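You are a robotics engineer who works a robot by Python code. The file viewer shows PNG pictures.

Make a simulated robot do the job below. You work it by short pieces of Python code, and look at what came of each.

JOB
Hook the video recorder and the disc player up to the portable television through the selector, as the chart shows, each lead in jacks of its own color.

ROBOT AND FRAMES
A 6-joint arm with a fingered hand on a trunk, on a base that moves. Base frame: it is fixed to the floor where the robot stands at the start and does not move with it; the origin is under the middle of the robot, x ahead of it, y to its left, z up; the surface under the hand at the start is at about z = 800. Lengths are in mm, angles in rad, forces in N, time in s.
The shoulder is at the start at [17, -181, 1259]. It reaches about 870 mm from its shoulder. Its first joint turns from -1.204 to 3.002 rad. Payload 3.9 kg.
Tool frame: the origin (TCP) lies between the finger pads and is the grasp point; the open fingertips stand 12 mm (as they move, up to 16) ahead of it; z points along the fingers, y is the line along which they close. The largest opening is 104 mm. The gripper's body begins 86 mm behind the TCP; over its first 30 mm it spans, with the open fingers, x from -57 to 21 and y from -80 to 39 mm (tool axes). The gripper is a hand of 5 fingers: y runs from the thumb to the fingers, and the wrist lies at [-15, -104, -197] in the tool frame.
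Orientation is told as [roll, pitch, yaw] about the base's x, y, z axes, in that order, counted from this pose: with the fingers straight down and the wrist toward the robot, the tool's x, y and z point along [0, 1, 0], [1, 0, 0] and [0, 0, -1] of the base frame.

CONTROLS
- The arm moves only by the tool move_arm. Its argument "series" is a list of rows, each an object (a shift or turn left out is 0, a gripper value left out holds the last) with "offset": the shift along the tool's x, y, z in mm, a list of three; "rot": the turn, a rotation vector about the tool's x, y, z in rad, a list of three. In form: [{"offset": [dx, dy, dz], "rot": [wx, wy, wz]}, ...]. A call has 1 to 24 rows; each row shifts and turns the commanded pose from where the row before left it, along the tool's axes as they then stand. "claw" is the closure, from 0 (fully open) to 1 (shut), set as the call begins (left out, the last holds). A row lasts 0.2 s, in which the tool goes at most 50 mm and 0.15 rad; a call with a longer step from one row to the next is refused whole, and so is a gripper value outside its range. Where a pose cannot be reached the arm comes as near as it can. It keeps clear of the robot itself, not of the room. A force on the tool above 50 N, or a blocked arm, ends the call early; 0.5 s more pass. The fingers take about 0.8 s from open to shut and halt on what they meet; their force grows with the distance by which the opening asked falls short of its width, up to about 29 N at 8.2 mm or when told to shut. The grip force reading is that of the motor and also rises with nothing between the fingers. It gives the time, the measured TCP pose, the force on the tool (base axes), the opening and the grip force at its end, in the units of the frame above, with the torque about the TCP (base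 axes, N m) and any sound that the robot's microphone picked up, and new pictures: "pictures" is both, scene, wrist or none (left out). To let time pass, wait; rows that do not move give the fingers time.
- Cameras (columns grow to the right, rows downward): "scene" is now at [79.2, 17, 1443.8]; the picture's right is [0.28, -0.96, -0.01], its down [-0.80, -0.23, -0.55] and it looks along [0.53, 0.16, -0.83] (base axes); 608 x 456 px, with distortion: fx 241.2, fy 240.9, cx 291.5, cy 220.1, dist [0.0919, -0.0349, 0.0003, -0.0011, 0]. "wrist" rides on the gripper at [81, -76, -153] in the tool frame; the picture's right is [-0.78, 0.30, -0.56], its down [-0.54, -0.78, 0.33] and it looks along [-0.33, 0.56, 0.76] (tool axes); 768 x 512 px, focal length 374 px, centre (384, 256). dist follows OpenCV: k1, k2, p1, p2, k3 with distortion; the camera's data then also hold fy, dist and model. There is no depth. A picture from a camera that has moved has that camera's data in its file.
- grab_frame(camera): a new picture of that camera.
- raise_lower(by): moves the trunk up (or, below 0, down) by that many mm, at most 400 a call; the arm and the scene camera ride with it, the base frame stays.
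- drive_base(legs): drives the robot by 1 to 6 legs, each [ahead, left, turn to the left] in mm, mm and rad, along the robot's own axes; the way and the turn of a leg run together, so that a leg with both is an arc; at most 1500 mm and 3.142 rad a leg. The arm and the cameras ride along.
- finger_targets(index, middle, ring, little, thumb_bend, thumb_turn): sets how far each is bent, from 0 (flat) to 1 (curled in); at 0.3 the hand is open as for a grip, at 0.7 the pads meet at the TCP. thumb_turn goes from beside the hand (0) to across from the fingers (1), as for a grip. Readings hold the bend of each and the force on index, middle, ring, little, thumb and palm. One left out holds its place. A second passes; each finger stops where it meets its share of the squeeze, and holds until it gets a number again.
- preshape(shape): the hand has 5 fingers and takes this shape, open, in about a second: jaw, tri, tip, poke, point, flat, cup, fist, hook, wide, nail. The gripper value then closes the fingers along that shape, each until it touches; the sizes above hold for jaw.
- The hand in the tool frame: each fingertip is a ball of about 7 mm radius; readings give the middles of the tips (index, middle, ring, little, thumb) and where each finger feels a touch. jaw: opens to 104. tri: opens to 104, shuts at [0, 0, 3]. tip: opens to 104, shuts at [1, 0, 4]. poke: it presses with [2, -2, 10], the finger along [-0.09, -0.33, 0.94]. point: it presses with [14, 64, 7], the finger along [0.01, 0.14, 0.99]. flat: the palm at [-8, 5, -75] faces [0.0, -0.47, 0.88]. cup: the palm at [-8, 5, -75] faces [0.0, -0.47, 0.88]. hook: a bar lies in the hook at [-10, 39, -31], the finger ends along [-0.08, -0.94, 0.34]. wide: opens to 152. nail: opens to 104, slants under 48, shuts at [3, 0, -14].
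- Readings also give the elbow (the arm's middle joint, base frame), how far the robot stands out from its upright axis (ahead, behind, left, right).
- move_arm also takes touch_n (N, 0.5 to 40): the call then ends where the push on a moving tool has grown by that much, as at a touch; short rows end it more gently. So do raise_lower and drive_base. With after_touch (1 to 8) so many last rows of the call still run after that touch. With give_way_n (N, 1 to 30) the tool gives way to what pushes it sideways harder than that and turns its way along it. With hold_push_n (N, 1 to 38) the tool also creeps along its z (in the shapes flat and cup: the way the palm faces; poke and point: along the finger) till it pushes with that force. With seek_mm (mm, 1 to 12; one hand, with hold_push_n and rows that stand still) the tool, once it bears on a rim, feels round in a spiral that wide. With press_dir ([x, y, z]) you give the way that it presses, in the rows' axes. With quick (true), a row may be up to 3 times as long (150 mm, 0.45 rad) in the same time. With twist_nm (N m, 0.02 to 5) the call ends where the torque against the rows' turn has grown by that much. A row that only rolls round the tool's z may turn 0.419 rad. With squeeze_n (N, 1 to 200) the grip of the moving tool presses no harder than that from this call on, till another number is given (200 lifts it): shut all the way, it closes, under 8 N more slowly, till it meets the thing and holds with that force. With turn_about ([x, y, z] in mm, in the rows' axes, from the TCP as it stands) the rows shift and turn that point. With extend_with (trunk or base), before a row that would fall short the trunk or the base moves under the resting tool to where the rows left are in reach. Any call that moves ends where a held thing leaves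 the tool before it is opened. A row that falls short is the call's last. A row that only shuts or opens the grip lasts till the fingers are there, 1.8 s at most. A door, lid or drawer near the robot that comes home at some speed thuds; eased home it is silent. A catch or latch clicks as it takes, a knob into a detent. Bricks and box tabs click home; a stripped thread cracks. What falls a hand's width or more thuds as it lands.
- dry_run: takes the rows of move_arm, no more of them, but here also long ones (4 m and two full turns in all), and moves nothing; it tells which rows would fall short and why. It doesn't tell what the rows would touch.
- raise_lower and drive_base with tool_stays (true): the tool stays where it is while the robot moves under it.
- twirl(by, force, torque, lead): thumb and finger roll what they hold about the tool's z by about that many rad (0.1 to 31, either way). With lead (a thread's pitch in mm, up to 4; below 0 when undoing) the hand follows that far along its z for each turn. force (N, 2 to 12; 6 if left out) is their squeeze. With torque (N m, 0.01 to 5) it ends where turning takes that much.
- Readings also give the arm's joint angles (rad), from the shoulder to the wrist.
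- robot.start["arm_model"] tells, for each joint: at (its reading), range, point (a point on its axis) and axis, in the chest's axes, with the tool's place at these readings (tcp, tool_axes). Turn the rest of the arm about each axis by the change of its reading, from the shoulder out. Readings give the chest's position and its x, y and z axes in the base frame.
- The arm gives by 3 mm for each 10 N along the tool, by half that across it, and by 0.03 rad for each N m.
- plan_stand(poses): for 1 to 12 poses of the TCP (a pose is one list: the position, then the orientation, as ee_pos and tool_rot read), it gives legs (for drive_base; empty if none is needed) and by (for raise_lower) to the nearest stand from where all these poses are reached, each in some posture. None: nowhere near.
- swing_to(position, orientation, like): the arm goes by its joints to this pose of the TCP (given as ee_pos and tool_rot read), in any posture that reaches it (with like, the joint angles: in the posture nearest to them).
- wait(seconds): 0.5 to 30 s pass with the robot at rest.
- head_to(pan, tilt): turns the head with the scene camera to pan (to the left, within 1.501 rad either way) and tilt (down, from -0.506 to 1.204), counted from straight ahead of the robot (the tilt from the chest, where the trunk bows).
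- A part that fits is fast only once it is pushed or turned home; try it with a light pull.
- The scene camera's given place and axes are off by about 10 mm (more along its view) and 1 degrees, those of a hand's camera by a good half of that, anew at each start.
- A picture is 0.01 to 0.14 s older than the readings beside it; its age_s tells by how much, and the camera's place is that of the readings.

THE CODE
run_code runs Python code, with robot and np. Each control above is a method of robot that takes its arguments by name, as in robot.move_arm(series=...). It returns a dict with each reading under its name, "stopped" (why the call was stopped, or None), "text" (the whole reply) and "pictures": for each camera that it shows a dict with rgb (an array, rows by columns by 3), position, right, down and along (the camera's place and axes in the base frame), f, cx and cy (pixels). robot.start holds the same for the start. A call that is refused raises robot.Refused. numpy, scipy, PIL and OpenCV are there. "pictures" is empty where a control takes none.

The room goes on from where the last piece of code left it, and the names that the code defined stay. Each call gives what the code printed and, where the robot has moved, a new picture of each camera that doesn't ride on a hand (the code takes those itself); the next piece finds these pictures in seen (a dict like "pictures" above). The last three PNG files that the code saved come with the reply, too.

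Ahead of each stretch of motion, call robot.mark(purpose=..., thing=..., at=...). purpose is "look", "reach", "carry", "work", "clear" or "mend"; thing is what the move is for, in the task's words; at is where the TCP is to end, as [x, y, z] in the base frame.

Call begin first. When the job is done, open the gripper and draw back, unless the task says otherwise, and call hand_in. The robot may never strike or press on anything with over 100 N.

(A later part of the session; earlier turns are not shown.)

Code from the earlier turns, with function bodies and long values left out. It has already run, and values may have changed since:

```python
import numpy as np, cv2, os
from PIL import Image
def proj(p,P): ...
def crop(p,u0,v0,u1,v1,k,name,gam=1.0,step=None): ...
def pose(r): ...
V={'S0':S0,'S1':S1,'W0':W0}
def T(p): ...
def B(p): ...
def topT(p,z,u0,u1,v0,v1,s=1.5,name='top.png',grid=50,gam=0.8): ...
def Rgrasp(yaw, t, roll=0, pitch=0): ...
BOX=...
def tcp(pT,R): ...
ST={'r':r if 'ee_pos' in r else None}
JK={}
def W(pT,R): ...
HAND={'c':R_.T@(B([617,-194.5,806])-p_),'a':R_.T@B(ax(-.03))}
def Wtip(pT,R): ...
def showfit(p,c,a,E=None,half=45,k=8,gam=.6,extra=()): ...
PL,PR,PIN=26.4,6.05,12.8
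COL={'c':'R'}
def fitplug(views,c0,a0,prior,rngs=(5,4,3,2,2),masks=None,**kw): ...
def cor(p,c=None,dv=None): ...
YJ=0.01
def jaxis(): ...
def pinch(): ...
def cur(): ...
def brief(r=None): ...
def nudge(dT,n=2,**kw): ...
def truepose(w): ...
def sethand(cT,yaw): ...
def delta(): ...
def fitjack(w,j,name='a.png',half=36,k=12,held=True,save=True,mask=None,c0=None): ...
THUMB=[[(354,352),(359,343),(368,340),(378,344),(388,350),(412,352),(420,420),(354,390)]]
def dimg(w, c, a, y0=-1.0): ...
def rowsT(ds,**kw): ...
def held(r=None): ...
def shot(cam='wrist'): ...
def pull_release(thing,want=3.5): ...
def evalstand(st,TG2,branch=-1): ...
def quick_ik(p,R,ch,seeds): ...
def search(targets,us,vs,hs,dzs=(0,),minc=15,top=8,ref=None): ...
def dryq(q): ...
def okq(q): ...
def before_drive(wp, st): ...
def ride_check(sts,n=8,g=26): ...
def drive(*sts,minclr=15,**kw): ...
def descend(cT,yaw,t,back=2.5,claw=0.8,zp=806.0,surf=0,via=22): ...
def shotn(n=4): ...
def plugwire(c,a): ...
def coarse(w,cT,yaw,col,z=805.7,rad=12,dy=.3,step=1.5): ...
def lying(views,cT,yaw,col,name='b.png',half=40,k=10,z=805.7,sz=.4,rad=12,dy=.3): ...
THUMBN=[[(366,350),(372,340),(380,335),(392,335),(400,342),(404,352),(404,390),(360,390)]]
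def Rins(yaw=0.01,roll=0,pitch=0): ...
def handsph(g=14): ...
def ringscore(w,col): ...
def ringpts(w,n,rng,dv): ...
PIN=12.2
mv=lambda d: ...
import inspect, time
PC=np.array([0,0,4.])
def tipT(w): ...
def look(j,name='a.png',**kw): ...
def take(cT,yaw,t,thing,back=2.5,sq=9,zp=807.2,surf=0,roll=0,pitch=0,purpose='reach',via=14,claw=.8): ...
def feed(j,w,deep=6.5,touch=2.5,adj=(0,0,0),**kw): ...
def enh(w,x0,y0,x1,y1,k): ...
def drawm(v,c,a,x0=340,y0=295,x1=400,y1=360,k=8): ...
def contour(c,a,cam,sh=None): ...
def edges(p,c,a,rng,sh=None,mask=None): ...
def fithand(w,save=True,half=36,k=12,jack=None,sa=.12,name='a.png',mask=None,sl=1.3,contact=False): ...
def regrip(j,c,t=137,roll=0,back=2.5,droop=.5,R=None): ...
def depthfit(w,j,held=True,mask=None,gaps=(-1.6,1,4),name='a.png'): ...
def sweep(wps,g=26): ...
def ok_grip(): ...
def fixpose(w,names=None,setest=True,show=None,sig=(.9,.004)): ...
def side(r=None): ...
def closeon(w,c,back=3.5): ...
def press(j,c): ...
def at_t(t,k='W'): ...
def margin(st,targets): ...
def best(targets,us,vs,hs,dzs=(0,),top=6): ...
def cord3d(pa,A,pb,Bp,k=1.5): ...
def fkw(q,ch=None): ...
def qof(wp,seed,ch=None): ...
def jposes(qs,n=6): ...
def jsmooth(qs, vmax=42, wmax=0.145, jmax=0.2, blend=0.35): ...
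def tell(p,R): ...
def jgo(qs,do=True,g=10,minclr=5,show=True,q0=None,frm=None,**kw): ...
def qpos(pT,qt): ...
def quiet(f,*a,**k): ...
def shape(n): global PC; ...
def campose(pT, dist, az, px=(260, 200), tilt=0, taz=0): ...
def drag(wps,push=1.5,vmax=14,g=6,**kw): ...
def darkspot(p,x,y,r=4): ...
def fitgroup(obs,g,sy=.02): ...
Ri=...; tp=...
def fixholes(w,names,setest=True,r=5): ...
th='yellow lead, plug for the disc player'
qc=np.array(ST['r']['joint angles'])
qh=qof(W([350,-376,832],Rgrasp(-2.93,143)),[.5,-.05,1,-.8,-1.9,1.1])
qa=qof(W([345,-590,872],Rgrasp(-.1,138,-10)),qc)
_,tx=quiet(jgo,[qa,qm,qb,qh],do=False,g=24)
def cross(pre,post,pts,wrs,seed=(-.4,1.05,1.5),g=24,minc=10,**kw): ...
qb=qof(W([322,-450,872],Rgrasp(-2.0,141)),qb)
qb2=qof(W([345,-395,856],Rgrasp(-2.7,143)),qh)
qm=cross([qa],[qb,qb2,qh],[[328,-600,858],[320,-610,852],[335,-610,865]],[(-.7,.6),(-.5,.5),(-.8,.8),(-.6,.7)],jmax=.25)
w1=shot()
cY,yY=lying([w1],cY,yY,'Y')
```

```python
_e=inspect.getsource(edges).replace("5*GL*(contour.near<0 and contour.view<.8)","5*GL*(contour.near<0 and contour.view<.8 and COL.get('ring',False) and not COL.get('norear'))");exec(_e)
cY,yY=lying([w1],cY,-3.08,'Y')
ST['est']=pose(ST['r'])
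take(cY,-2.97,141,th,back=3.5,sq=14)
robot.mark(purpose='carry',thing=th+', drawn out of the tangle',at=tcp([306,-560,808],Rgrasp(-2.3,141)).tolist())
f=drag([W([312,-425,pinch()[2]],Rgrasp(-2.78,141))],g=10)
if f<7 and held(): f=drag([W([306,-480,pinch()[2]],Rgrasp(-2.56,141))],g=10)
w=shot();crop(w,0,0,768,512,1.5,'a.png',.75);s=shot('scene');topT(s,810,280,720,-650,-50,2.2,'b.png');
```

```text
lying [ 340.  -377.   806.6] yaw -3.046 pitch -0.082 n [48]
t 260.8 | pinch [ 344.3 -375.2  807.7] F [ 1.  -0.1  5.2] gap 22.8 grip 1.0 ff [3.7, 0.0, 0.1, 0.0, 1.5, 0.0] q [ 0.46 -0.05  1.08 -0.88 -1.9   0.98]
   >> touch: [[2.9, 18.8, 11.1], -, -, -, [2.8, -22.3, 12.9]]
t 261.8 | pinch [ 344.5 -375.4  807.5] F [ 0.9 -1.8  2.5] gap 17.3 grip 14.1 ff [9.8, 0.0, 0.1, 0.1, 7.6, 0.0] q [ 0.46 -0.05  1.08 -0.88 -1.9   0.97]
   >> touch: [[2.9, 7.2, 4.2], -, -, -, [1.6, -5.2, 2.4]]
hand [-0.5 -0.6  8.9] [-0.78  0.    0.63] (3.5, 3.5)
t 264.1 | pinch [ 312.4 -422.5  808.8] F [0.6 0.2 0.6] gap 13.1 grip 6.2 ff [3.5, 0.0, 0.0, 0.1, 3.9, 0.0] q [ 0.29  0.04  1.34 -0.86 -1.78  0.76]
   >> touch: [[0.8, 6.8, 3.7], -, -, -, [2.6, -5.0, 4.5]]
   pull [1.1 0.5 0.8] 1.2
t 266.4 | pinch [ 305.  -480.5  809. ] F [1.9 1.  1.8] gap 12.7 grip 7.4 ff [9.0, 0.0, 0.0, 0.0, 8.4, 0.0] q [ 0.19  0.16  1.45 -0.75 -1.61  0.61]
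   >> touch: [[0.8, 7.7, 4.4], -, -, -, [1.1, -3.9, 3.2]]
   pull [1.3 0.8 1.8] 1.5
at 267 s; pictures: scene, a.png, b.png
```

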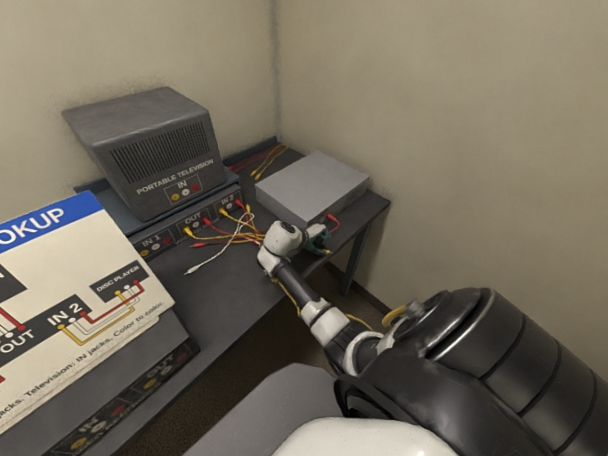

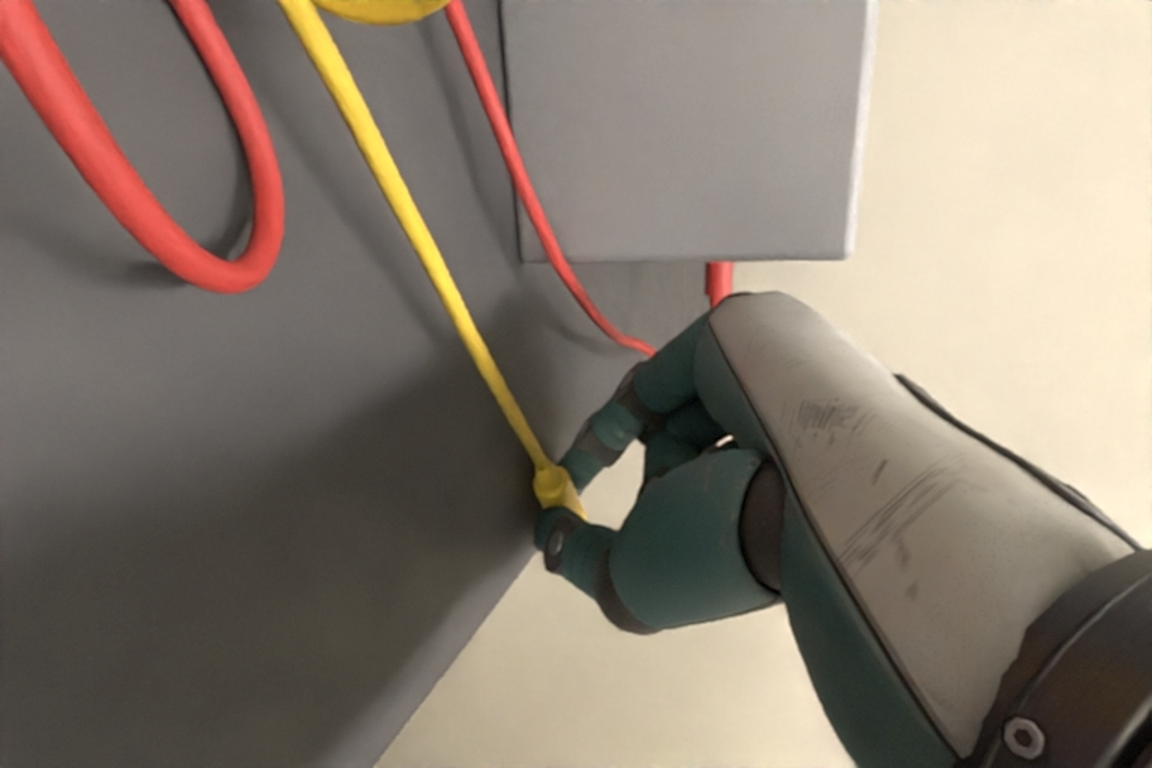

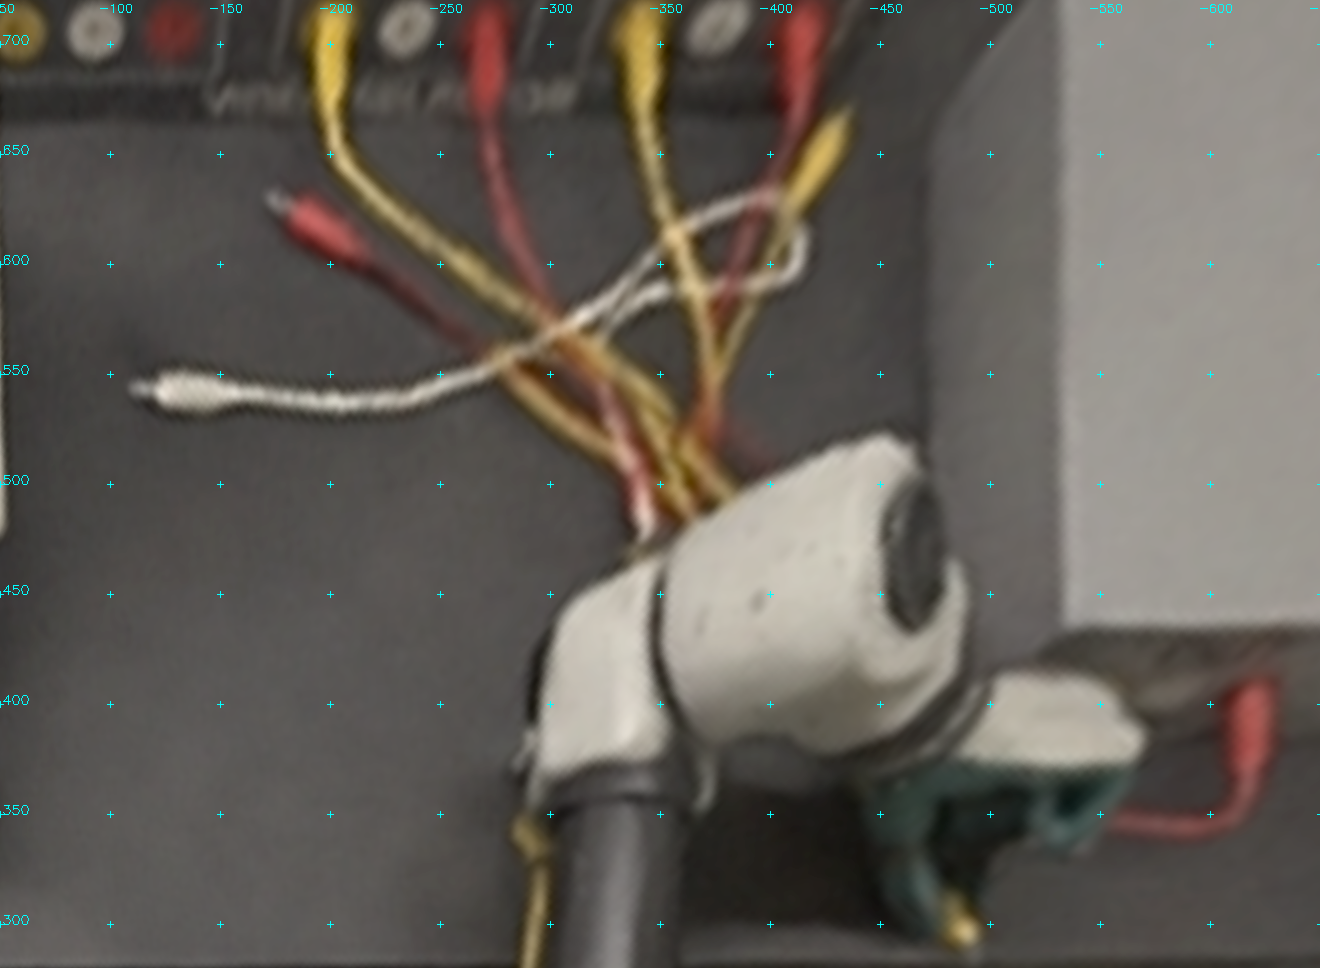

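```python
f=drag([W([303,-525,pinch()[2]],Rgrasp(-2.44,141)),W([303,-568,pinch()[2]],Rgrasp(-2.3,141))],g=10,vmax=16)
w=shot();COL.update(c='Y',ring=True);fithand(w,sl=2.5);crop(w,0,0,768,512,1.5,'b.png',.75)
qc=np.array(ST['r']['joint angles']);Ri=Rgrasp(YJ+.03,140,0);tp=JK['dY']-16*jaxis()+[0,0,0]
qa=qof(W([303,-560,826],Rgrasp(-1.9,141)),qc);qe=qof(Wtip(tp-[14,4,2],Rgrasp(-.2,140)),[-.1,1,1.1,-1,1,.4]);qf=qof(Wtip(tp,Ri),qe);print(qa.round(2),qe.round(2),qf.round(2))
qm=cross([qa],[qe,qf],[[305,-550,832],[312,-545,830],[305,-565,828]],[(-.6,.6),(-.7,.6),(-.5,.5),(-.8,.8)],g=10,jmax=.22)
```

```text
Traceback (most recent call last):
  File "code169", line 1, in <module>
    f=drag([W([303,-525,pinch()[2]],Rgrasp(-2.44,141)),W([303,-568,pinch()[2]],Rgrasp(-2.3,141))],g=10,vmax=16)
  File "code150", line 5, in drag
    p,R=cur();ps=path(p,R,wps,vmax=vmax,wmax=.1);e,c,q=check(ps,g=g,show=False);assert e<3 and c>5,(e,c)
                                                                                       ^^^^^^^^^^^
AssertionError: (np.float64(0.0005105911133567225), 5.0)
at 267 s; pictures: none, as the robot has not moved
```

```python
f=drag([W([301,-520,pinch()[2]],Rgrasp(-2.25,141)),W([301,-568,pinch()[2]],Rgrasp(-2.08,141))],g=10,vmax=16)
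w=shot();COL.update(c='Y',ring=True);fithand(w,sl=2.5);crop(w,0,0,768,512,1.5,'b.png',.75)
qc=np.array(ST['r']['joint angles']);Ri=Rgrasp(YJ+.03,140,0);tp=JK['dY']-16*jaxis()+[0,0,0]
qa=qof(W([301,-560,824],Rgrasp(-1.75,141)),qc);qe=qof(Wtip(tp-[14,4,2],Rgrasp(-.2,140)),[-.1,1,1.1,-1,1,.4]);qf=qof(Wtip(tp,Ri),qe);print(qa.round(2),qe.round(2),qf.round(2))
qm=cross([qa],[qe,qf],[[305,-550,832],[312,-545,830],[305,-565,828]],[(-.6,.6),(-.7,.6),(-.5,.5),(-.8,.8)],g=10,jmax=.22)
```

```text
t 269.4 | pinch [ 301.6 -567.7  808.9] F [0.  2.5 1.3] gap 10.9 grip 13.8 ff [11.6, 0.0, 0.1, 0.0, 12.0, 0.1] q [-0.05  0.47  1.63 -0.4  -1.23  0.38]
   >> touch: [[1.8, 7.7, 4.2], -, -, -, [1.3, -3.8, 3.5]]
   pull [1.1 2.7 1.7] 2.9
in hand c [1.2 0.9 8. ] a [-0.673  0.091  0.734] out,ahead (3.6, 2.2) | yaw,pitch [-113.9   -8.4] n [20, 0, 2, 8, 2] 
[-0.24  0.63  0.    1.79 -0.21 -1.02  0.27] [-0.27  1.08  0.    1.2  -0.86  0.95  0.5 ] [ 0.07  0.97  0.    0.91 -1.15  1.36  0.38]
[312, -545, 830] (-0.6, 0.6)
rows 18 [(23.0, 'idx', 'disc', 0), (54.0, 'palm', 'table', 0), (169.0, 'wrist', 'wallR', 17)]
   [ 300.  -568.   817.    -1.9    0.    -8. ] [-0.15  0.56  1.72 -0.29 -1.1   0.32]
   [ 308.   -582.    836.     -1.64    3.     -3.  ] [-0.3   0.71  1.76 -0.28 -0.86  0.33]
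   [ 322.   -590.    850.     -1.39    4.      2.  ] [-0.42  0.86  1.72 -0.38 -0.57  0.41]
   [ 327.   -577.    850.     -1.12    2.      4.  ] [-0.52  0.99  1.67 -0.48 -0.3   0.5 ]
   [ 328.   -555.    840.     -0.86   -2.      1.  ] [-0.57  1.09  1.6  -0.58 -0.03  0.56]
   [ 332.   -539.    837.     -0.59   -3.     -3.  ] [-0.52  1.12  1.48 -0.69  0.32  0.57]
   [ 336.   -532.    843.     -0.33   -2.     -5.  ] [-0.36  1.1   1.3  -0.81  0.73  0.52]
   [ 336.   -532.    848.     -0.09   -1.     -7.  ] [-0.11  1.03  1.06 -1.    1.15  0.44]
   [ 342.   -529.    848.      0.04    0.     -7.  ] [ 0.07  0.97  0.91 -1.15  1.36  0.38]
every row is in reach
at 270 s; pictures: scene, a.png, b.png
```

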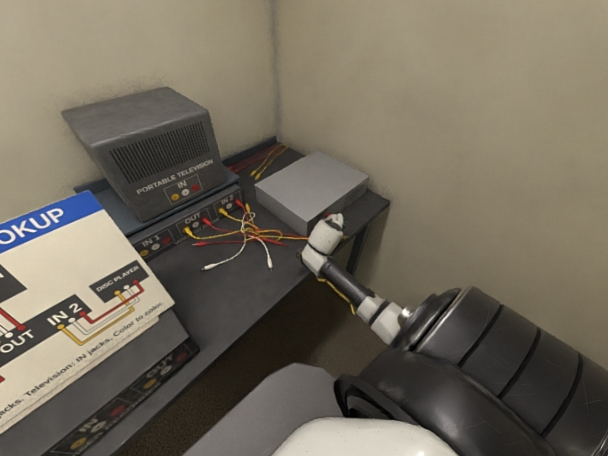

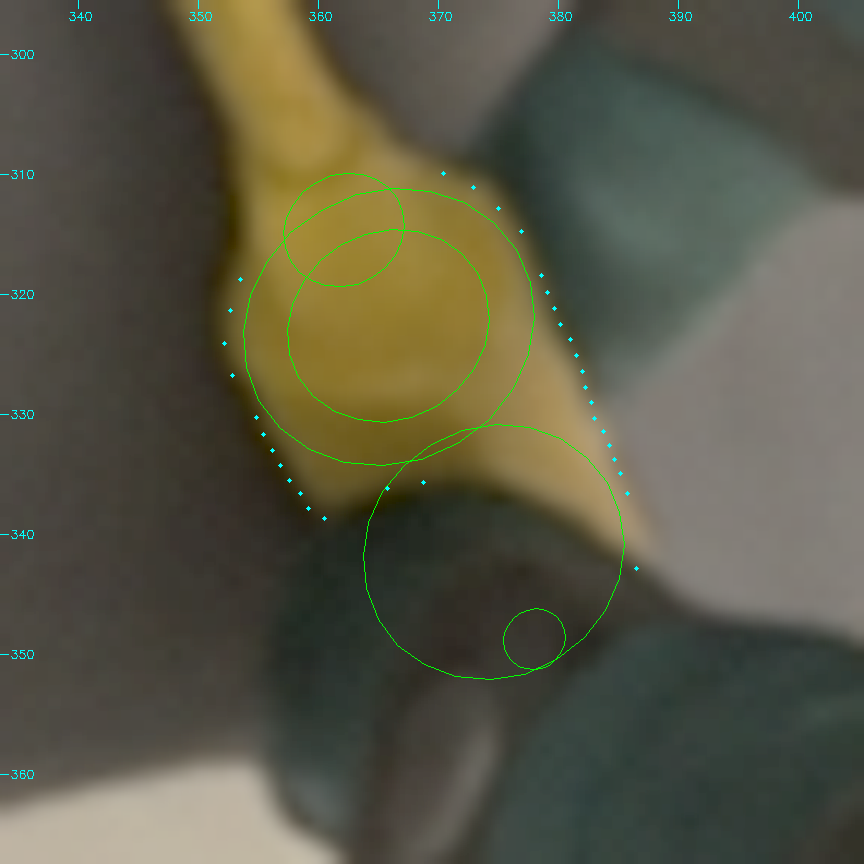

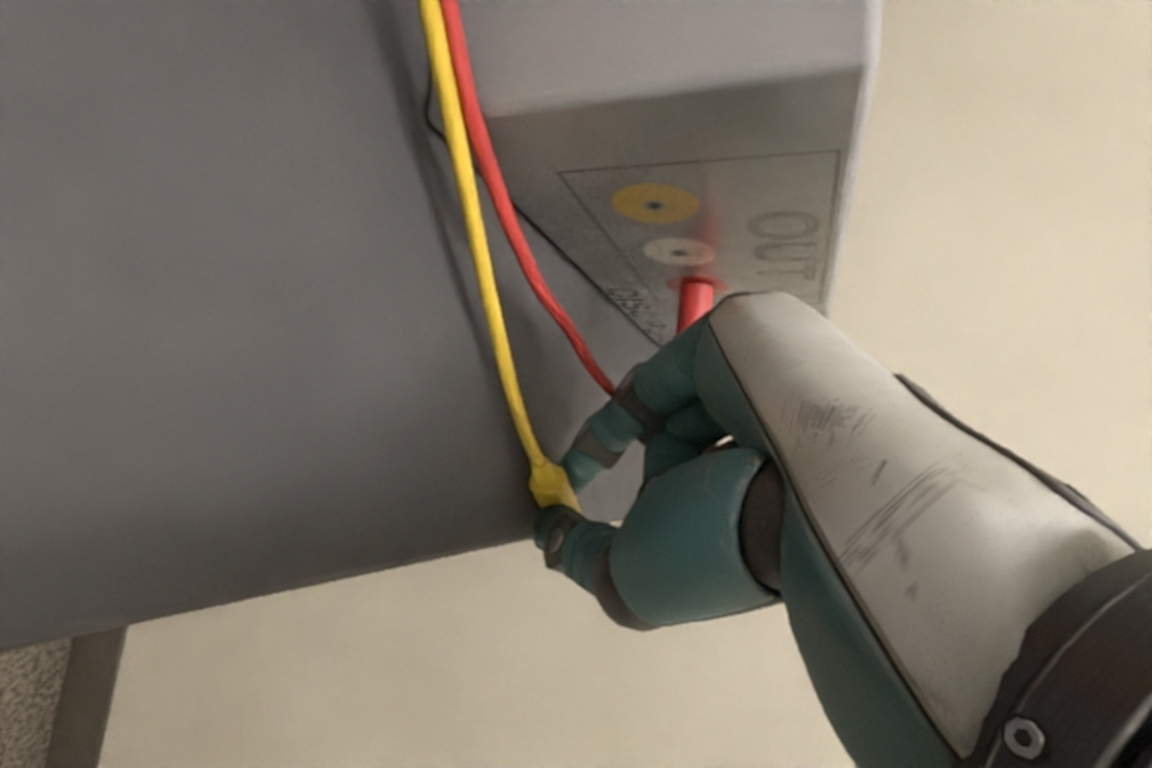

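```python
HAND.update(c=np.array([.6,-.3,8.6]),a=np.array([-.77,-.03,.64])/np.linalg.norm([-.77,-.03,.64]))
def plugbox(j): J=JK[j];BOX['p_'+j]=([J[0]-40,J[1]-6,J[2]-6],[J[0],J[1]+6,J[2]+6])
plugbox('dR')
def tell(p,R):
    y=T(R[:,1]);a=T(R@HAND['a']);return np.r_[T(p+R@PC).round(0),round(np.arctan2(-y[0],y[1]),2),round(np.degrees(np.arcsin(y[2]))),round(np.degrees(np.arcsin(a[2])))]
qe=qof(Wtip(tp-[22,-2,2],Rgrasp(-.25,140)),qe);qf=qof(Wtip(tp,Ri),qe)
qa=qof(W([296,-535,822],Rgrasp(-1.8,141)),qc);qa2=qof(W([296,-528,828],Rgrasp(-1.35,141)),qa);print(qa2.round(2))
qm=cross([qa,qa2],[qe,qf],[[312,-530,828],[305,-540,825],[315,-540,830]],[(-.4,.4),(-.6,.6),(-.5,.5),(-.3,.3),(-.7,.7)],g=10,jmax=.22)
```

```text
[-0.5   0.85  0.    1.91 -0.1  -0.69  0.23]
[312, -530, 828] (-0.6, 0.6)
rows 17 [(14.0, 'curl', 'p_dR', 0), (23.0, 'idx', 'disc', 0), (54.0, 'palm', 'table', 0)]
   [ 298.   -547.    818.     -1.89    0.     -1.  ] [-0.17  0.52  1.76 -0.33 -1.13  0.29]
   [ 296.  -542.   826.    -1.6    0.     0. ] [-0.35  0.68  1.87 -0.21 -0.91  0.25]
   [ 304.   -538.    834.     -1.31    2.      2.  ] [-0.51  0.87  1.87 -0.18 -0.61  0.29]
   [ 320.   -540.    842.     -1.04    2.      7.  ] [-0.59  1.01  1.75 -0.41 -0.27  0.46]
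   [ 322.   -529.    833.     -0.76   -1.      6.  ] [-0.6   1.1   1.62 -0.59  0.07  0.57]
   [ 328.   -520.    835.     -0.47   -1.      3.  ] [-0.5   1.12  1.45 -0.69  0.47  0.54]
   [ 327.  -522.   845.    -0.2   -1.     1. ] [-0.31  1.09  1.24 -0.84  0.9   0.47]
   [ 339. -527.  845.   -0.   -1.    1.] [-0.02  0.99  0.98 -1.09  1.27  0.4 ]
every row is in reach
at 270 s; pictures: scene
```

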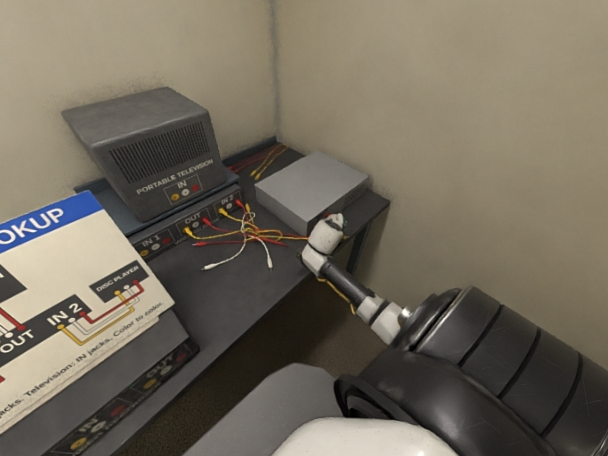

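```python
exec(_e.replace("wt=wt*np.where(K==1,.25,1)","wt=wt*np.where(K==1,.7,1)"))
def fithand(w,save=True,half=36,k=12,jack=None,sa=.14,name='a.png',mask=None,sl=1.3,contact=False,starts=(-.14,-.04,.06)):
    p,R=truepose(w);ft=np.array(w['r']['fingertips']);c0=p+R@HAND['c'];a0=R@HAND['a'];nail=w['r']['shape']=='nail'
    ym=.5*((ft[0,1]-(5.8 if nail else 4.3))+(ft[4,1]+5.9))/2+.5*-.7;ah0=delta()[1];de0=delta()[0]
    def prior(c,a):
        ct=R.T@(c-p);at=R.T@a;m=ct+at*((PC-ct)@at);n=np.array([at[2],0,-at[0]])*(1 if at[0]<0 else -1)
        o=np.r_[(m[1]-ym)/.5,((ct-PC)@at-ah0)/sl,((ct-PC)@n-de0)/2.5,(a-a0)/sa]
        return np.r_[o,((T(c+a*(PL/2+PIN))-JK[jack])@jaxis()+.3)/.7] if contact else o
    mk=[(THUMBN if nail else THUMB) if mask is None else mask];out=[];cp=cor(w)
    for ay in starts:
        a1=HAND['a'].copy();a1[1]=ay;a1/=np.linalg.norm(a1)
        c,a,_,E=fitplug([w],c0,R@a1,prior,masks=mk,rngs=(4,3,2,1.5));uv,nn,wt=E[0];e=((proj(cp,contour(c,a,cp['position'])[0])-uv)*nn).sum(1);K=contour.K
        e=e-np.average(e[K==0],weights=wt[K==0]+1e-6)*(K!=4);out.append(((wt*np.exp(-e*e/.6)*np.where(K==1,2,1)).sum()-.5*(prior(c,a)**2).sum(),c,a,E))
    print('   starts',[(round(o[0],1),(T(o[1]+o[2]*(PL/2+PIN))-(JK[jack] if jack else T(p+R@PC))).round(1).tolist()) for o in out])
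    _,c,a,E=max(out,key=lambda o:o[0]);tip=c+a*(PL/2+PIN);aT=T(a);keep=dict(HAND)
    HAND['c'],HAND['a']=R.T@(c-p),R.T@a;wt=E[0][2];K=contour.K
    print('in hand c',HAND['c'].round(1),'a',HAND['a'].round(3),'out,ahead',delta(),'| yaw,pitch',np.degrees([np.arctan2(aT[1],aT[0]),np.arcsin(aT[2])]).round(1),'n',[round(wt[K==i].sum()) for i in range(5)], ('tip-jack',(T(tip)-JK[jack]).round(1)) if jack else '')
    if not save: HAND.update(keep)
    ex=[]
    if jack is not None:
        th=np.linspace(0,2*np.pi,25)[:,None]
        ex=[B(JK[jack]+rr*(np.cos(th)*[0,1,0]+np.sin(th)*[0,0,1])) for rr in(2,11.3)]
    im=showfit(w,c,a,E[0],half,k,extra=ex)
    if name: Image.fromarray(im).save(name)
    return im
t0=time.time();ims=[fithand(w,sl=2.5,save=False,name=None,k=7)];print(time.time()-t0)
for t_,j in[(139.9,'i2R'),(144.6,'i2R'),(167.4,'i2Y'),(242.0,'dR')]:
    COL['c']=j[-1];v=[v for n,v in V.items() if n[0]=='W' and 'r' in v and abs(v['r']['t']-t_)<.06][0];ims.append(fithand(v,sl=2,save=False,name=None,jack=j,k=7))
COL['c']='Y';Image.fromarray(np.vstack([np.hstack(ims[:3]),np.hstack(ims[3:]+[ims[0]*0])])).save('a.png')
qm=cross([qa,qa2],[qe,qf],[[312,-535,840],[315,-540,836],[312,-530,828]],[(-.6,.6),(-.7,.7),(-.5,.5),(-.8,.8)],g=10,jmax=.22)
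```

```text
starts [(np.float64(34.3), [-17.2, -22.4, -1.3]), (np.float64(34.2), [-17.3, -22.5, -1.2]), (np.float64(26.0), [-6.8, -23.3, -9.1])]
in hand c [-0.2  0.2  8.5] a [-0.814 -0.165  0.557] out,ahead (3.5, 2.7) | yaw,pitch [-128.8    4.6] n [16, 6, 0, 8, 3] 
1.3140311241149902
   starts [(np.float64(34.3), [-7.1, -3.4, 3.8]), (np.float64(35.3), [-7.2, -3.2, 3.5]), (np.float64(36.3), [-7.3, -2.9, 3.1])]
in hand c [-4.1 -1.1  8.6] a [-0.749 -0.119  0.652] out,ahead (0.8, 6.2) | yaw,pitch [-6.6 -0.2] n [22, 6, 1, 8, 7] ('tip-jack', array([-7.3, -2.9,  3.1]))
   starts [(np.float64(35.4), [-0.2, -2.6, 5.4]), (np.float64(34.5), [-0.2, -2.8, 5.7]), (np.float64(34.6), [-0.2, -2.6, 5.4])]
in hand c [-1.  -1.   7.3] a [-0.795 -0.14   0.59 ] out,ahead (2.1, 2.9) | yaw,pitch [-7.3  4.3] n [17, 6, 0, 8, 8] ('tip-jack', array([-0.2, -2.6,  5.4]))
   starts [(np.float64(36.5), [-15.0, 1.2, -3.1]), (np.float64(34.7), [-15.3, 1.8, -3.5]), (np.float64(35.3), [-15.3, 1.7, -3.4])]
in hand c [-0.5 -0.3  9.7] a [-0.77  -0.07   0.634] out,ahead (4.1, 4.0) | yaw,pitch [-3.   0.7] n [20, 5, 1, 8, 8] ('tip-jack', array([-15. ,   1.2,  -3.1]))
   starts [(np.float64(38.5), [-14.4, -3.4, 0.1]), (np.float64(38.5), [-14.4, -3.3, 0.1]), (np.float64(38.3), [-14.3, -3.3, 0.1])]
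in hand c [-0.2 -0.1 10.2] a [-0.737 -0.155  0.658] out,ahead (4.5, 4.3) | yaw,pitch [-6.3 -0.4] n [21, 6, 1, 8, 6] ('tip-jack', array([-14.4,  -3.3,   0.1]))
[312, -535, 840] (-0.7, 0.7)
rows 18 [(14.0, 'curl', 'p_dR', 0), (23.0, 'idx', 'disc', 0), (54.0, 'palm', 'table', 0)]
   [ 298.   -548.    817.     -1.89    0.     -1.  ] [-0.17  0.51  1.76 -0.33 -1.13  0.3 ]
   [ 296.   -542.    826.     -1.61    0.      0.  ] [-0.35  0.67  1.87 -0.21 -0.92  0.25]
   [ 302.   -541.    837.     -1.33    1.      3.  ] [-0.51  0.88  1.88 -0.18 -0.64  0.29]
   [ 320.   -548.    855.     -1.07   -1.      9.  ] [-0.61  1.06  1.79 -0.39 -0.36  0.45]
   [ 323.   -540.    850.     -0.81   -6.      9.  ] [-0.68  1.21  1.69 -0.59 -0.11  0.61]
   [ 319.   -534.    838.     -0.54   -9.      4.  ] [-0.62  1.24  1.54 -0.72  0.26  0.63]
   [ 323.   -523.    841.     -0.31   -3.      1.  ] [-0.44  1.15  1.36 -0.77  0.69  0.52]
   [ 335.   -528.    846.     -0.08   -1.      2.  ] [-0.14  1.03  1.09 -0.99  1.12  0.43]
   [ 341.   -525.    845.      0.04    0.      0.  ] [ 0.05  0.97  0.93 -1.14  1.35  0.38]
every row is in reach
at 270 s; pictures: scene, a.png
```

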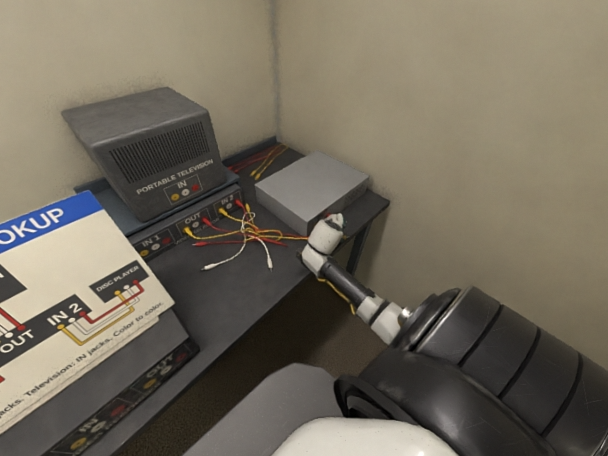

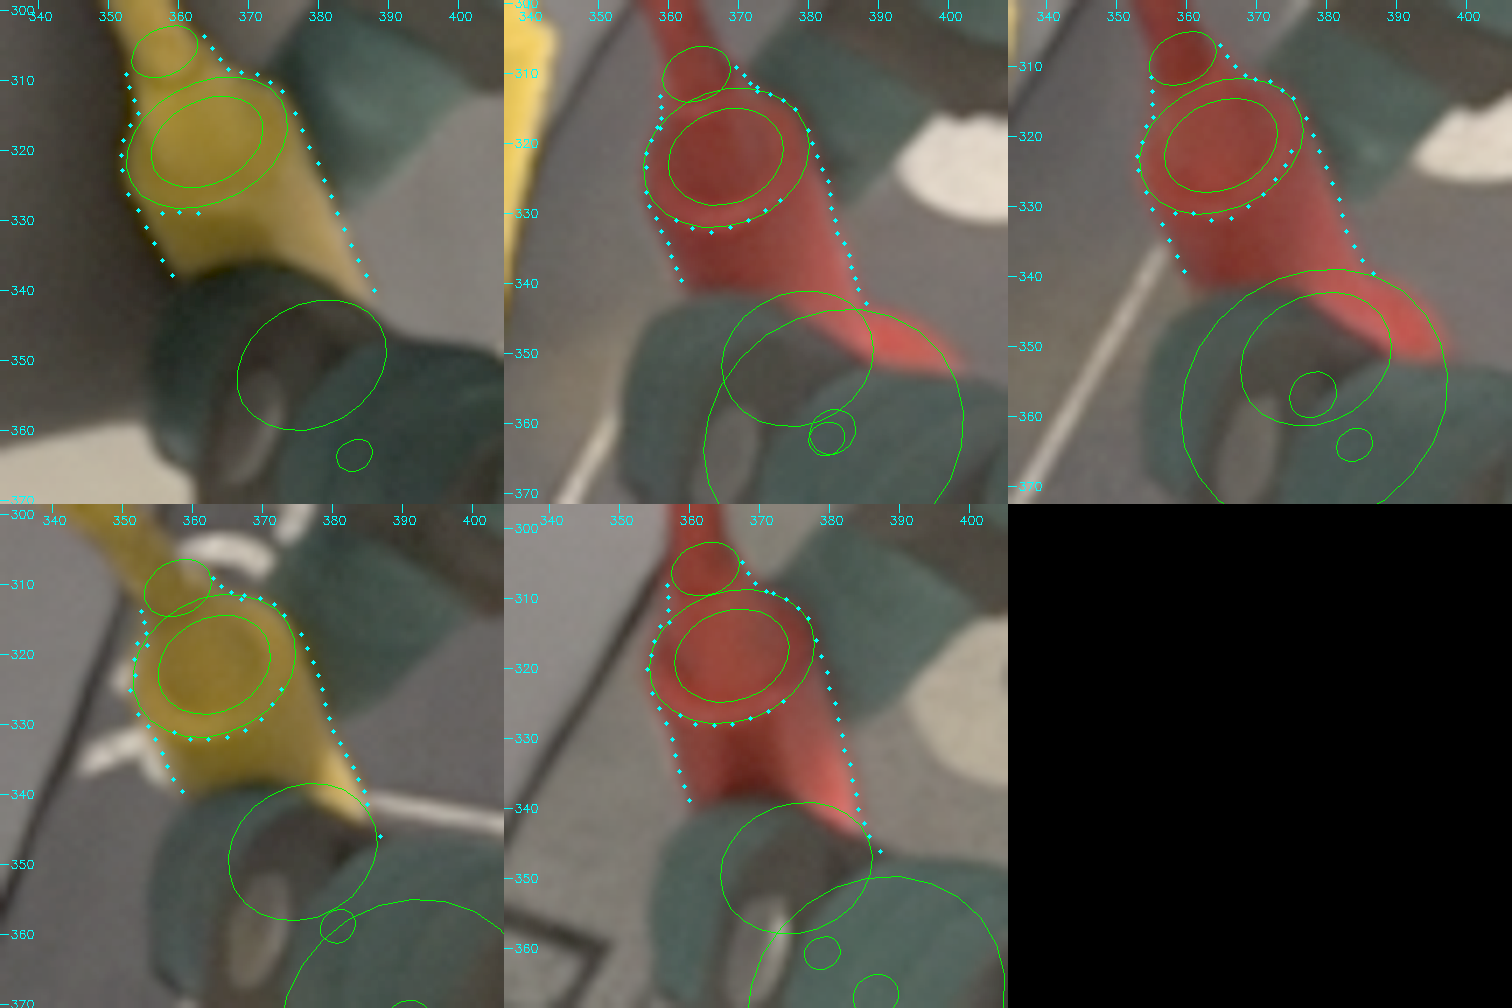

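```python
HAND.update(c=np.array([0,0,8.6]),a=np.array([-.79,-.12,.6])/np.linalg.norm([-.79,-.12,.6]))
Ri=Rgrasp(YJ+.12,140,0);qe=qof(Wtip(tp-[22,-2,2],Rgrasp(-.2,140)),qe);qf=qof(Wtip(tp,Ri),qe)
_,tx=quiet(jgo,[qa,qa2,qm,qe,qf],do=False,jmax=.22);assert 'every row' in tx,tx
robot.mark(purpose='carry',thing=th,at=fkw(qf)[0].tolist())
jgo([qa,qa2,qm,qe,qf],jmax=.22,show=False,claw=1.0,squeeze_n=7)
w=look('dY',sl=2);crop(w,200,150,560,460,3.4,'b.png',.8);
```

```text
Traceback (most recent call last):
  File "code173", line 3, in <module>
    _,tx=quiet(jgo,[qa,qa2,qm,qe,qf],do=False,jmax=.22);assert 'every row' in tx,tx
                                                               ^^^^^^^^^^^^^^^^^
AssertionError: rows 19 [(13.0, 'curl', 'p_dR', 0), (23.0, 'idx', 'disc', 0), (54.0, 'palm', 'table', 0)]
   [ 298.   -548.    817.     -1.89    0.      2.  ] [-0.16  0.51  1.76 -0.33 -1.13  0.3 ]
   [ 296.   -542.    826.     -1.62    0.      3.  ] [-0.34  0.66  1.86 -0.22 -0.93  0.25]
   [ 301.   -541.    836.     -1.35    1.      5.  ] [-0.5   0.86  1.88 -0.18 -0.66  0.28]
   [ 319.   -548.    854.     -1.09    0.     11.  ] [-0.6   1.05  1.8  -0.37 -0.39  0.44]
   [ 323.   -541.    852.     -0.84   -6.     12.  ] [-0.67  1.2   1.7  -0.57 -0.14  0.59]
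   [ 320.   -535.    839.     -0.57  -10.      8.  ] [-0.63  1.24  1.56 -0.72  0.2   0.64]
   [ 323.   -527.    839.     -0.34   -5.      4.  ] [-0.46  1.16  1.38 -0.78  0.62  0.54]
   [ 328.   -526.    844.     -0.11   -2.      4.  ] [-0.21  1.06  1.15 -0.93  1.04  0.43]
   [ 339.   -529.    843.      0.09   -1.      3.  ] [ 0.09  0.96  0.88 -1.18  1.4   0.32]
would fall short: row 11 (row 11: the arm can't take that pose from this posture; short by 7.0 mm and 0.14 rad; another posture of the arm reaches the last pose; with extend_with the robot looks for a place from which the rows are in reach)
at 270 s; pictures: scene
```

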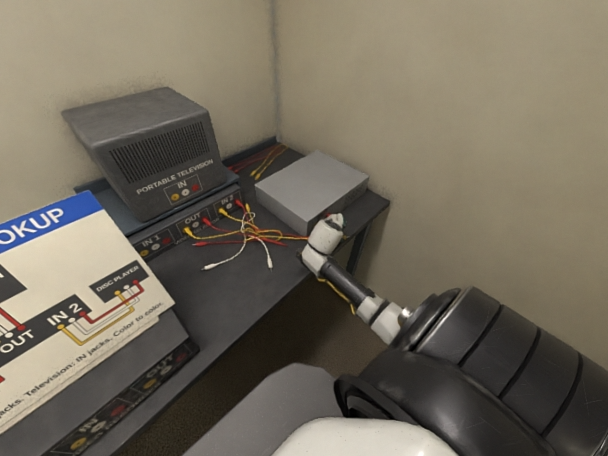

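```python
qm,_=quiet(cross,[qa,qa2],[qe,qf],[[312,-535,838],[315,-540,836],[312,-530,832]],[(-.6,.6),(-.7,.7),(-.5,.5),(-.8,.8)],g=10,jmax=.22);print(_)
robot.mark(purpose='carry',thing=th,at=fkw(qf)[0].tolist())
jgo([qa,qa2,qm,qe,qf],jmax=.22,show=False,claw=1.0,squeeze_n=7)
w=look('dY',sl=2);crop(w,200,150,560,460,3.4,'b.png',.8);
```

```text
[312, -535, 838] (-0.7, 0.7)
rows 19 [(13.0, 'curl', 'p_dR', 0), (23.0, 'idx', 'disc', 0), (54.0, 'palm', 'table', 0)]
   [ 298.  -548.   817.    -1.9    0.     2. ] [-0.16  0.51  1.76 -0.33 -1.14  0.3 ]
   [ 296.   -542.    825.     -1.62    0.      3.  ] [-0.34  0.66  1.86 -0.22 -0.93  0.25]
   [ 301.   -540.    835.     -1.35    1.      4.  ] [-0.49  0.86  1.88 -0.17 -0.67  0.27]
   [ 319.  -547.   852.    -1.1    1.    11. ] [-0.59  1.03  1.8  -0.37 -0.38  0.44]
   [ 323.   -540.    849.     -0.85   -5.     12.  ] [-0.66  1.17  1.7  -0.58 -0.13  0.6 ]
   [ 321.   -534.    837.     -0.58   -8.      8.  ] [-0.61  1.21  1.55 -0.72  0.22  0.64]
   [ 324.   -525.    838.     -0.34   -4.      4.  ] [-0.45  1.15  1.38 -0.78  0.63  0.54]
   [ 328.   -526.    844.     -0.11   -2.      4.  ] [-0.21  1.06  1.14 -0.93  1.05  0.43]
   [ 339.   -529.    843.      0.09   -1.      3.  ] [ 0.09  0.96  0.88 -1.18  1.4   0.32]
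every row is in reach


rows 19 [(13.0, 'curl', 'p_dR', 0), (23.0, 'idx', 'disc', 0), (54.0, 'palm', 'table', 0)]
t 273.8 | pinch [ 341.1 -525.5  841.8] F [ 0.5 -0.3 -0.4] gap 11.5 grip 3.7 ff [2.8, 0.0, 0.0, 0.0, 2.5, 0.0] q [ 0.12  0.94  0.86 -1.22  1.46  0.32]
   >> touch: [[2.4, 6.7, 4.2], -, -, -, [1.2, -4.6, 5.4]]
fixpose {'rY': 10, 'dW': 21, 'rW': 8, 'dR': 5, 'rR': 6} med 0.52 tcp shift [ 0.4  0.6 -0.9] vs est [ 0.5  0.6 -1.2]
   starts [(np.float64(30.3), [-16.2, -3.9, -7.5]), (np.float64(30.6), [-16.2, -4.0, -7.5]), (np.float64(26.0), [-15.8, -2.2, -8.2])]
in hand c [ 1.5 -0.4  9.5] a [-0.679 -0.266  0.685] out,ahead (4.8, 2.8) | yaw,pitch [-8.1 -5.1] n [16, 6, 0, 8, 5] ('tip-jack', array([-16.2,  -4. ,  -7.5]))
at 274 s; pictures: scene, a.png, b.png
```

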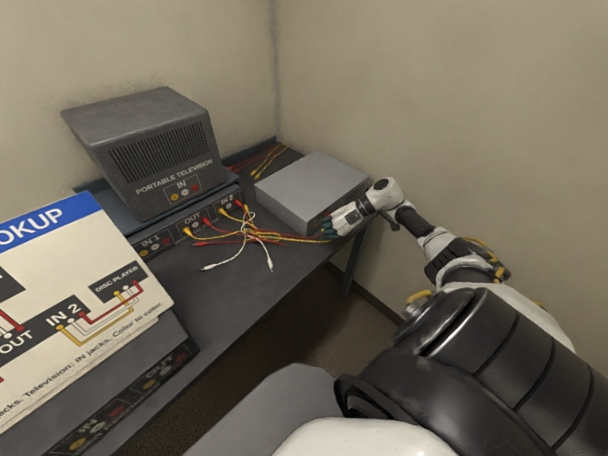

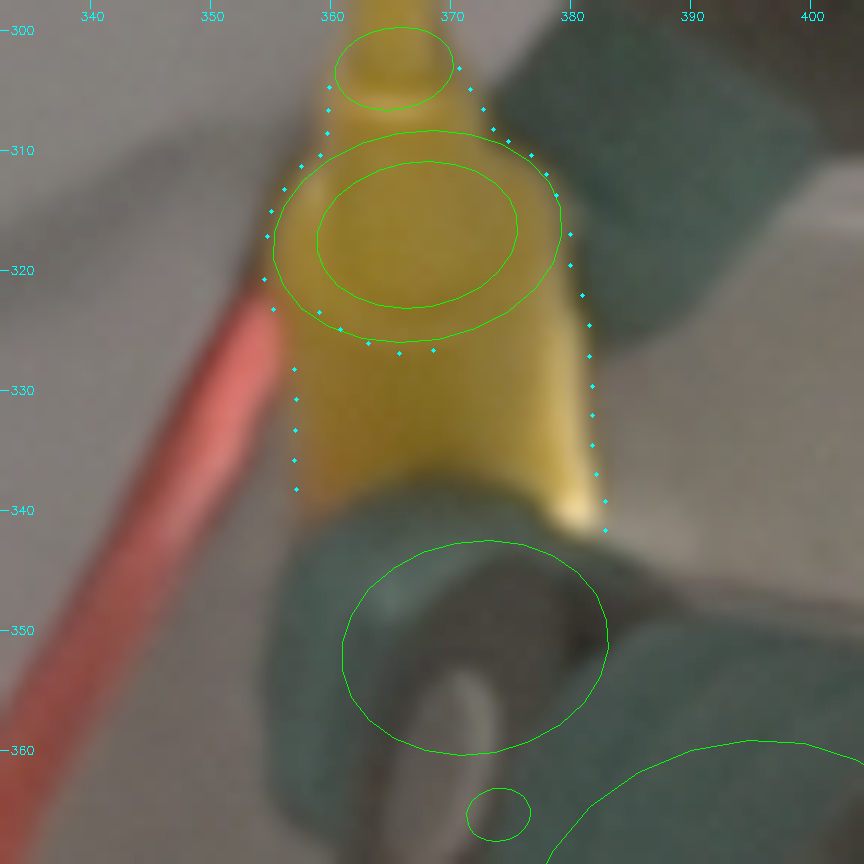

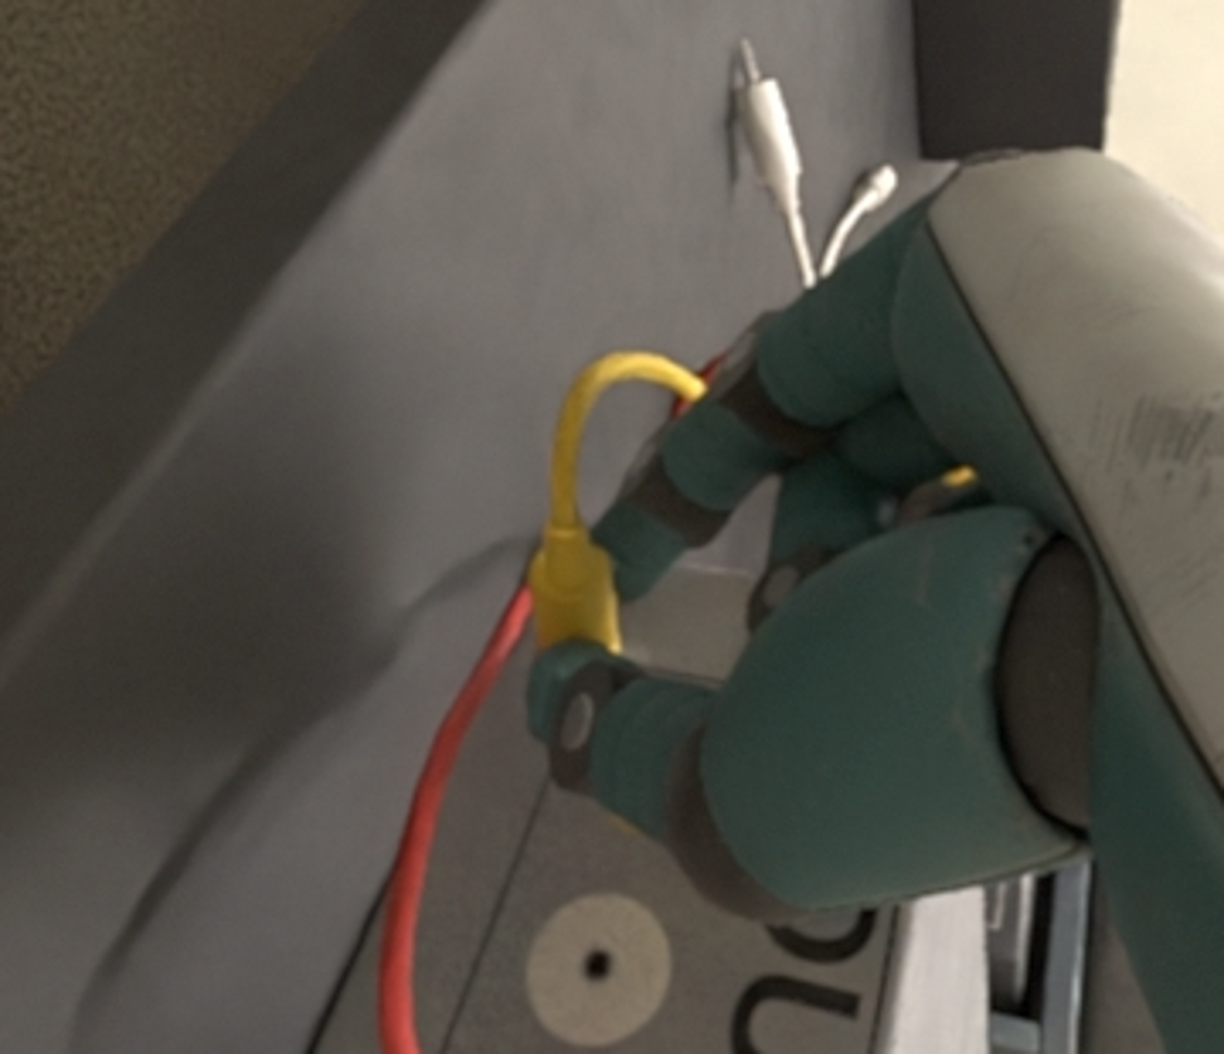

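```python
import inspect
COL.update(c='Y',ring=True);w=shot();fixpose(w,names=['dY','dW','dR']);fithand(w,jack='dY',sl=2)
Image.fromarray(w['rgb']).save('b.png');brief()
```

```text
fixpose {'dW': 21, 'dR': 4} med 0.53 tcp shift [-0.3  0.3 -0.7] vs est [-0.6 -0.2 -0. ]
   starts [(np.float64(32.3), [-17.0, -4.2, -7.9]), (np.float64(32.5), [-17.1, -4.1, -8.0]), (np.float64(32.3), [-16.8, -4.4, -7.6])]
in hand c [ 1.8 -0.3  9.6] a [-0.667 -0.261  0.698] out,ahead (4.9, 2.8) | yaw,pitch [-7.7 -6.1] n [16, 6, 0, 8, 5] ('tip-jack', array([-17.1,  -4.1,  -8. ]))
t 273.8 | pinch [ 341.1 -525.5  841.8] F [ 0.5 -0.3 -0.4] gap 11.5 grip 3.7 ff [2.8, 0.0, 0.0, 0.0, 2.5, 0.0] q [ 0.12  0.94  0.86 -1.22  1.46  0.32]
   >> touch: [[2.4, 6.7, 4.2], -, -, -, [1.2, -4.6, 5.4]]
at 274 s; pictures: a.png, b.png
```

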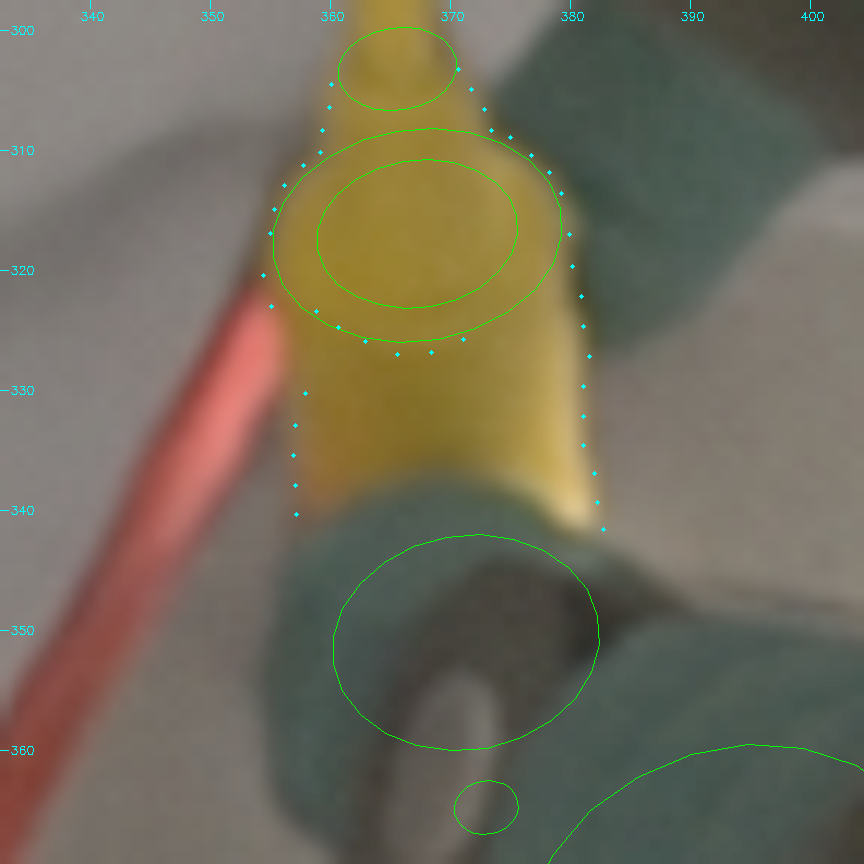

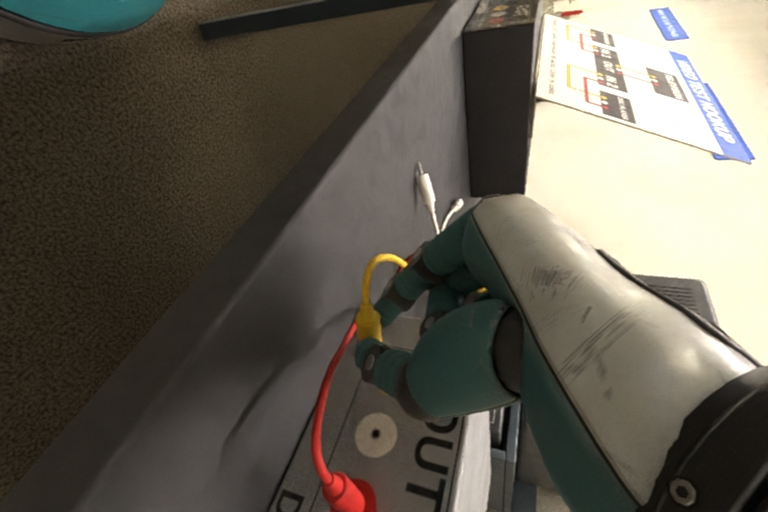

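```python
robot.mark(purpose='carry',thing=th,at=(cur()[0]+B([24,4,8])).tolist())
r=feed('dY',w,adj=(0,.5,-.5),deep=9,touch=3)
print(r['stopped'])
w=shot();fixpose(w,names=['dW','dR']);fithand(w,jack='dY',sl=2,save=False)
Image.fromarray(w['rgb']).save('b.png')
```

```text
t 276.5 | pinch [ 365.2 -521.1  848.7] F [ 1.2 -0.4  1. ] gap 0.0 grip 0.8 ff [0.0, 0.0, 0.1, 0.0, 0.0, 0.0] q [ 0.23  0.91  0.82 -1.3   1.49  0.35]
   >> stopped in row 10: the held thing left the tool; the commanded pose is now the measured one
stopped in row 10: the held thing left the tool; the commanded pose is now the measured one
fixpose {'dW': 21, 'dR': 7} med 0.49 tcp shift [-0.5 -0.1 -1.6] vs est [-0.5 -0.1 -1.6]
   starts [(np.float64(1.1), [7.9, 1.8, -1.9]), (np.float64(1.0), [7.6, 1.1, -1.9]), (np.float64(0.1), [9.2, 5.8, 0.5])]
in hand c [ 0.7 -0.3  9.6] a [-0.663 -0.193  0.723] out,ahead (4.2, 3.6) | yaw,pitch [-3.7 -7.5] n [0, 0, 0, 0, 2] ('tip-jack', array([ 7.9,  1.8, -1.9]))
at 277 s; pictures: scene, a.png, b.png
```

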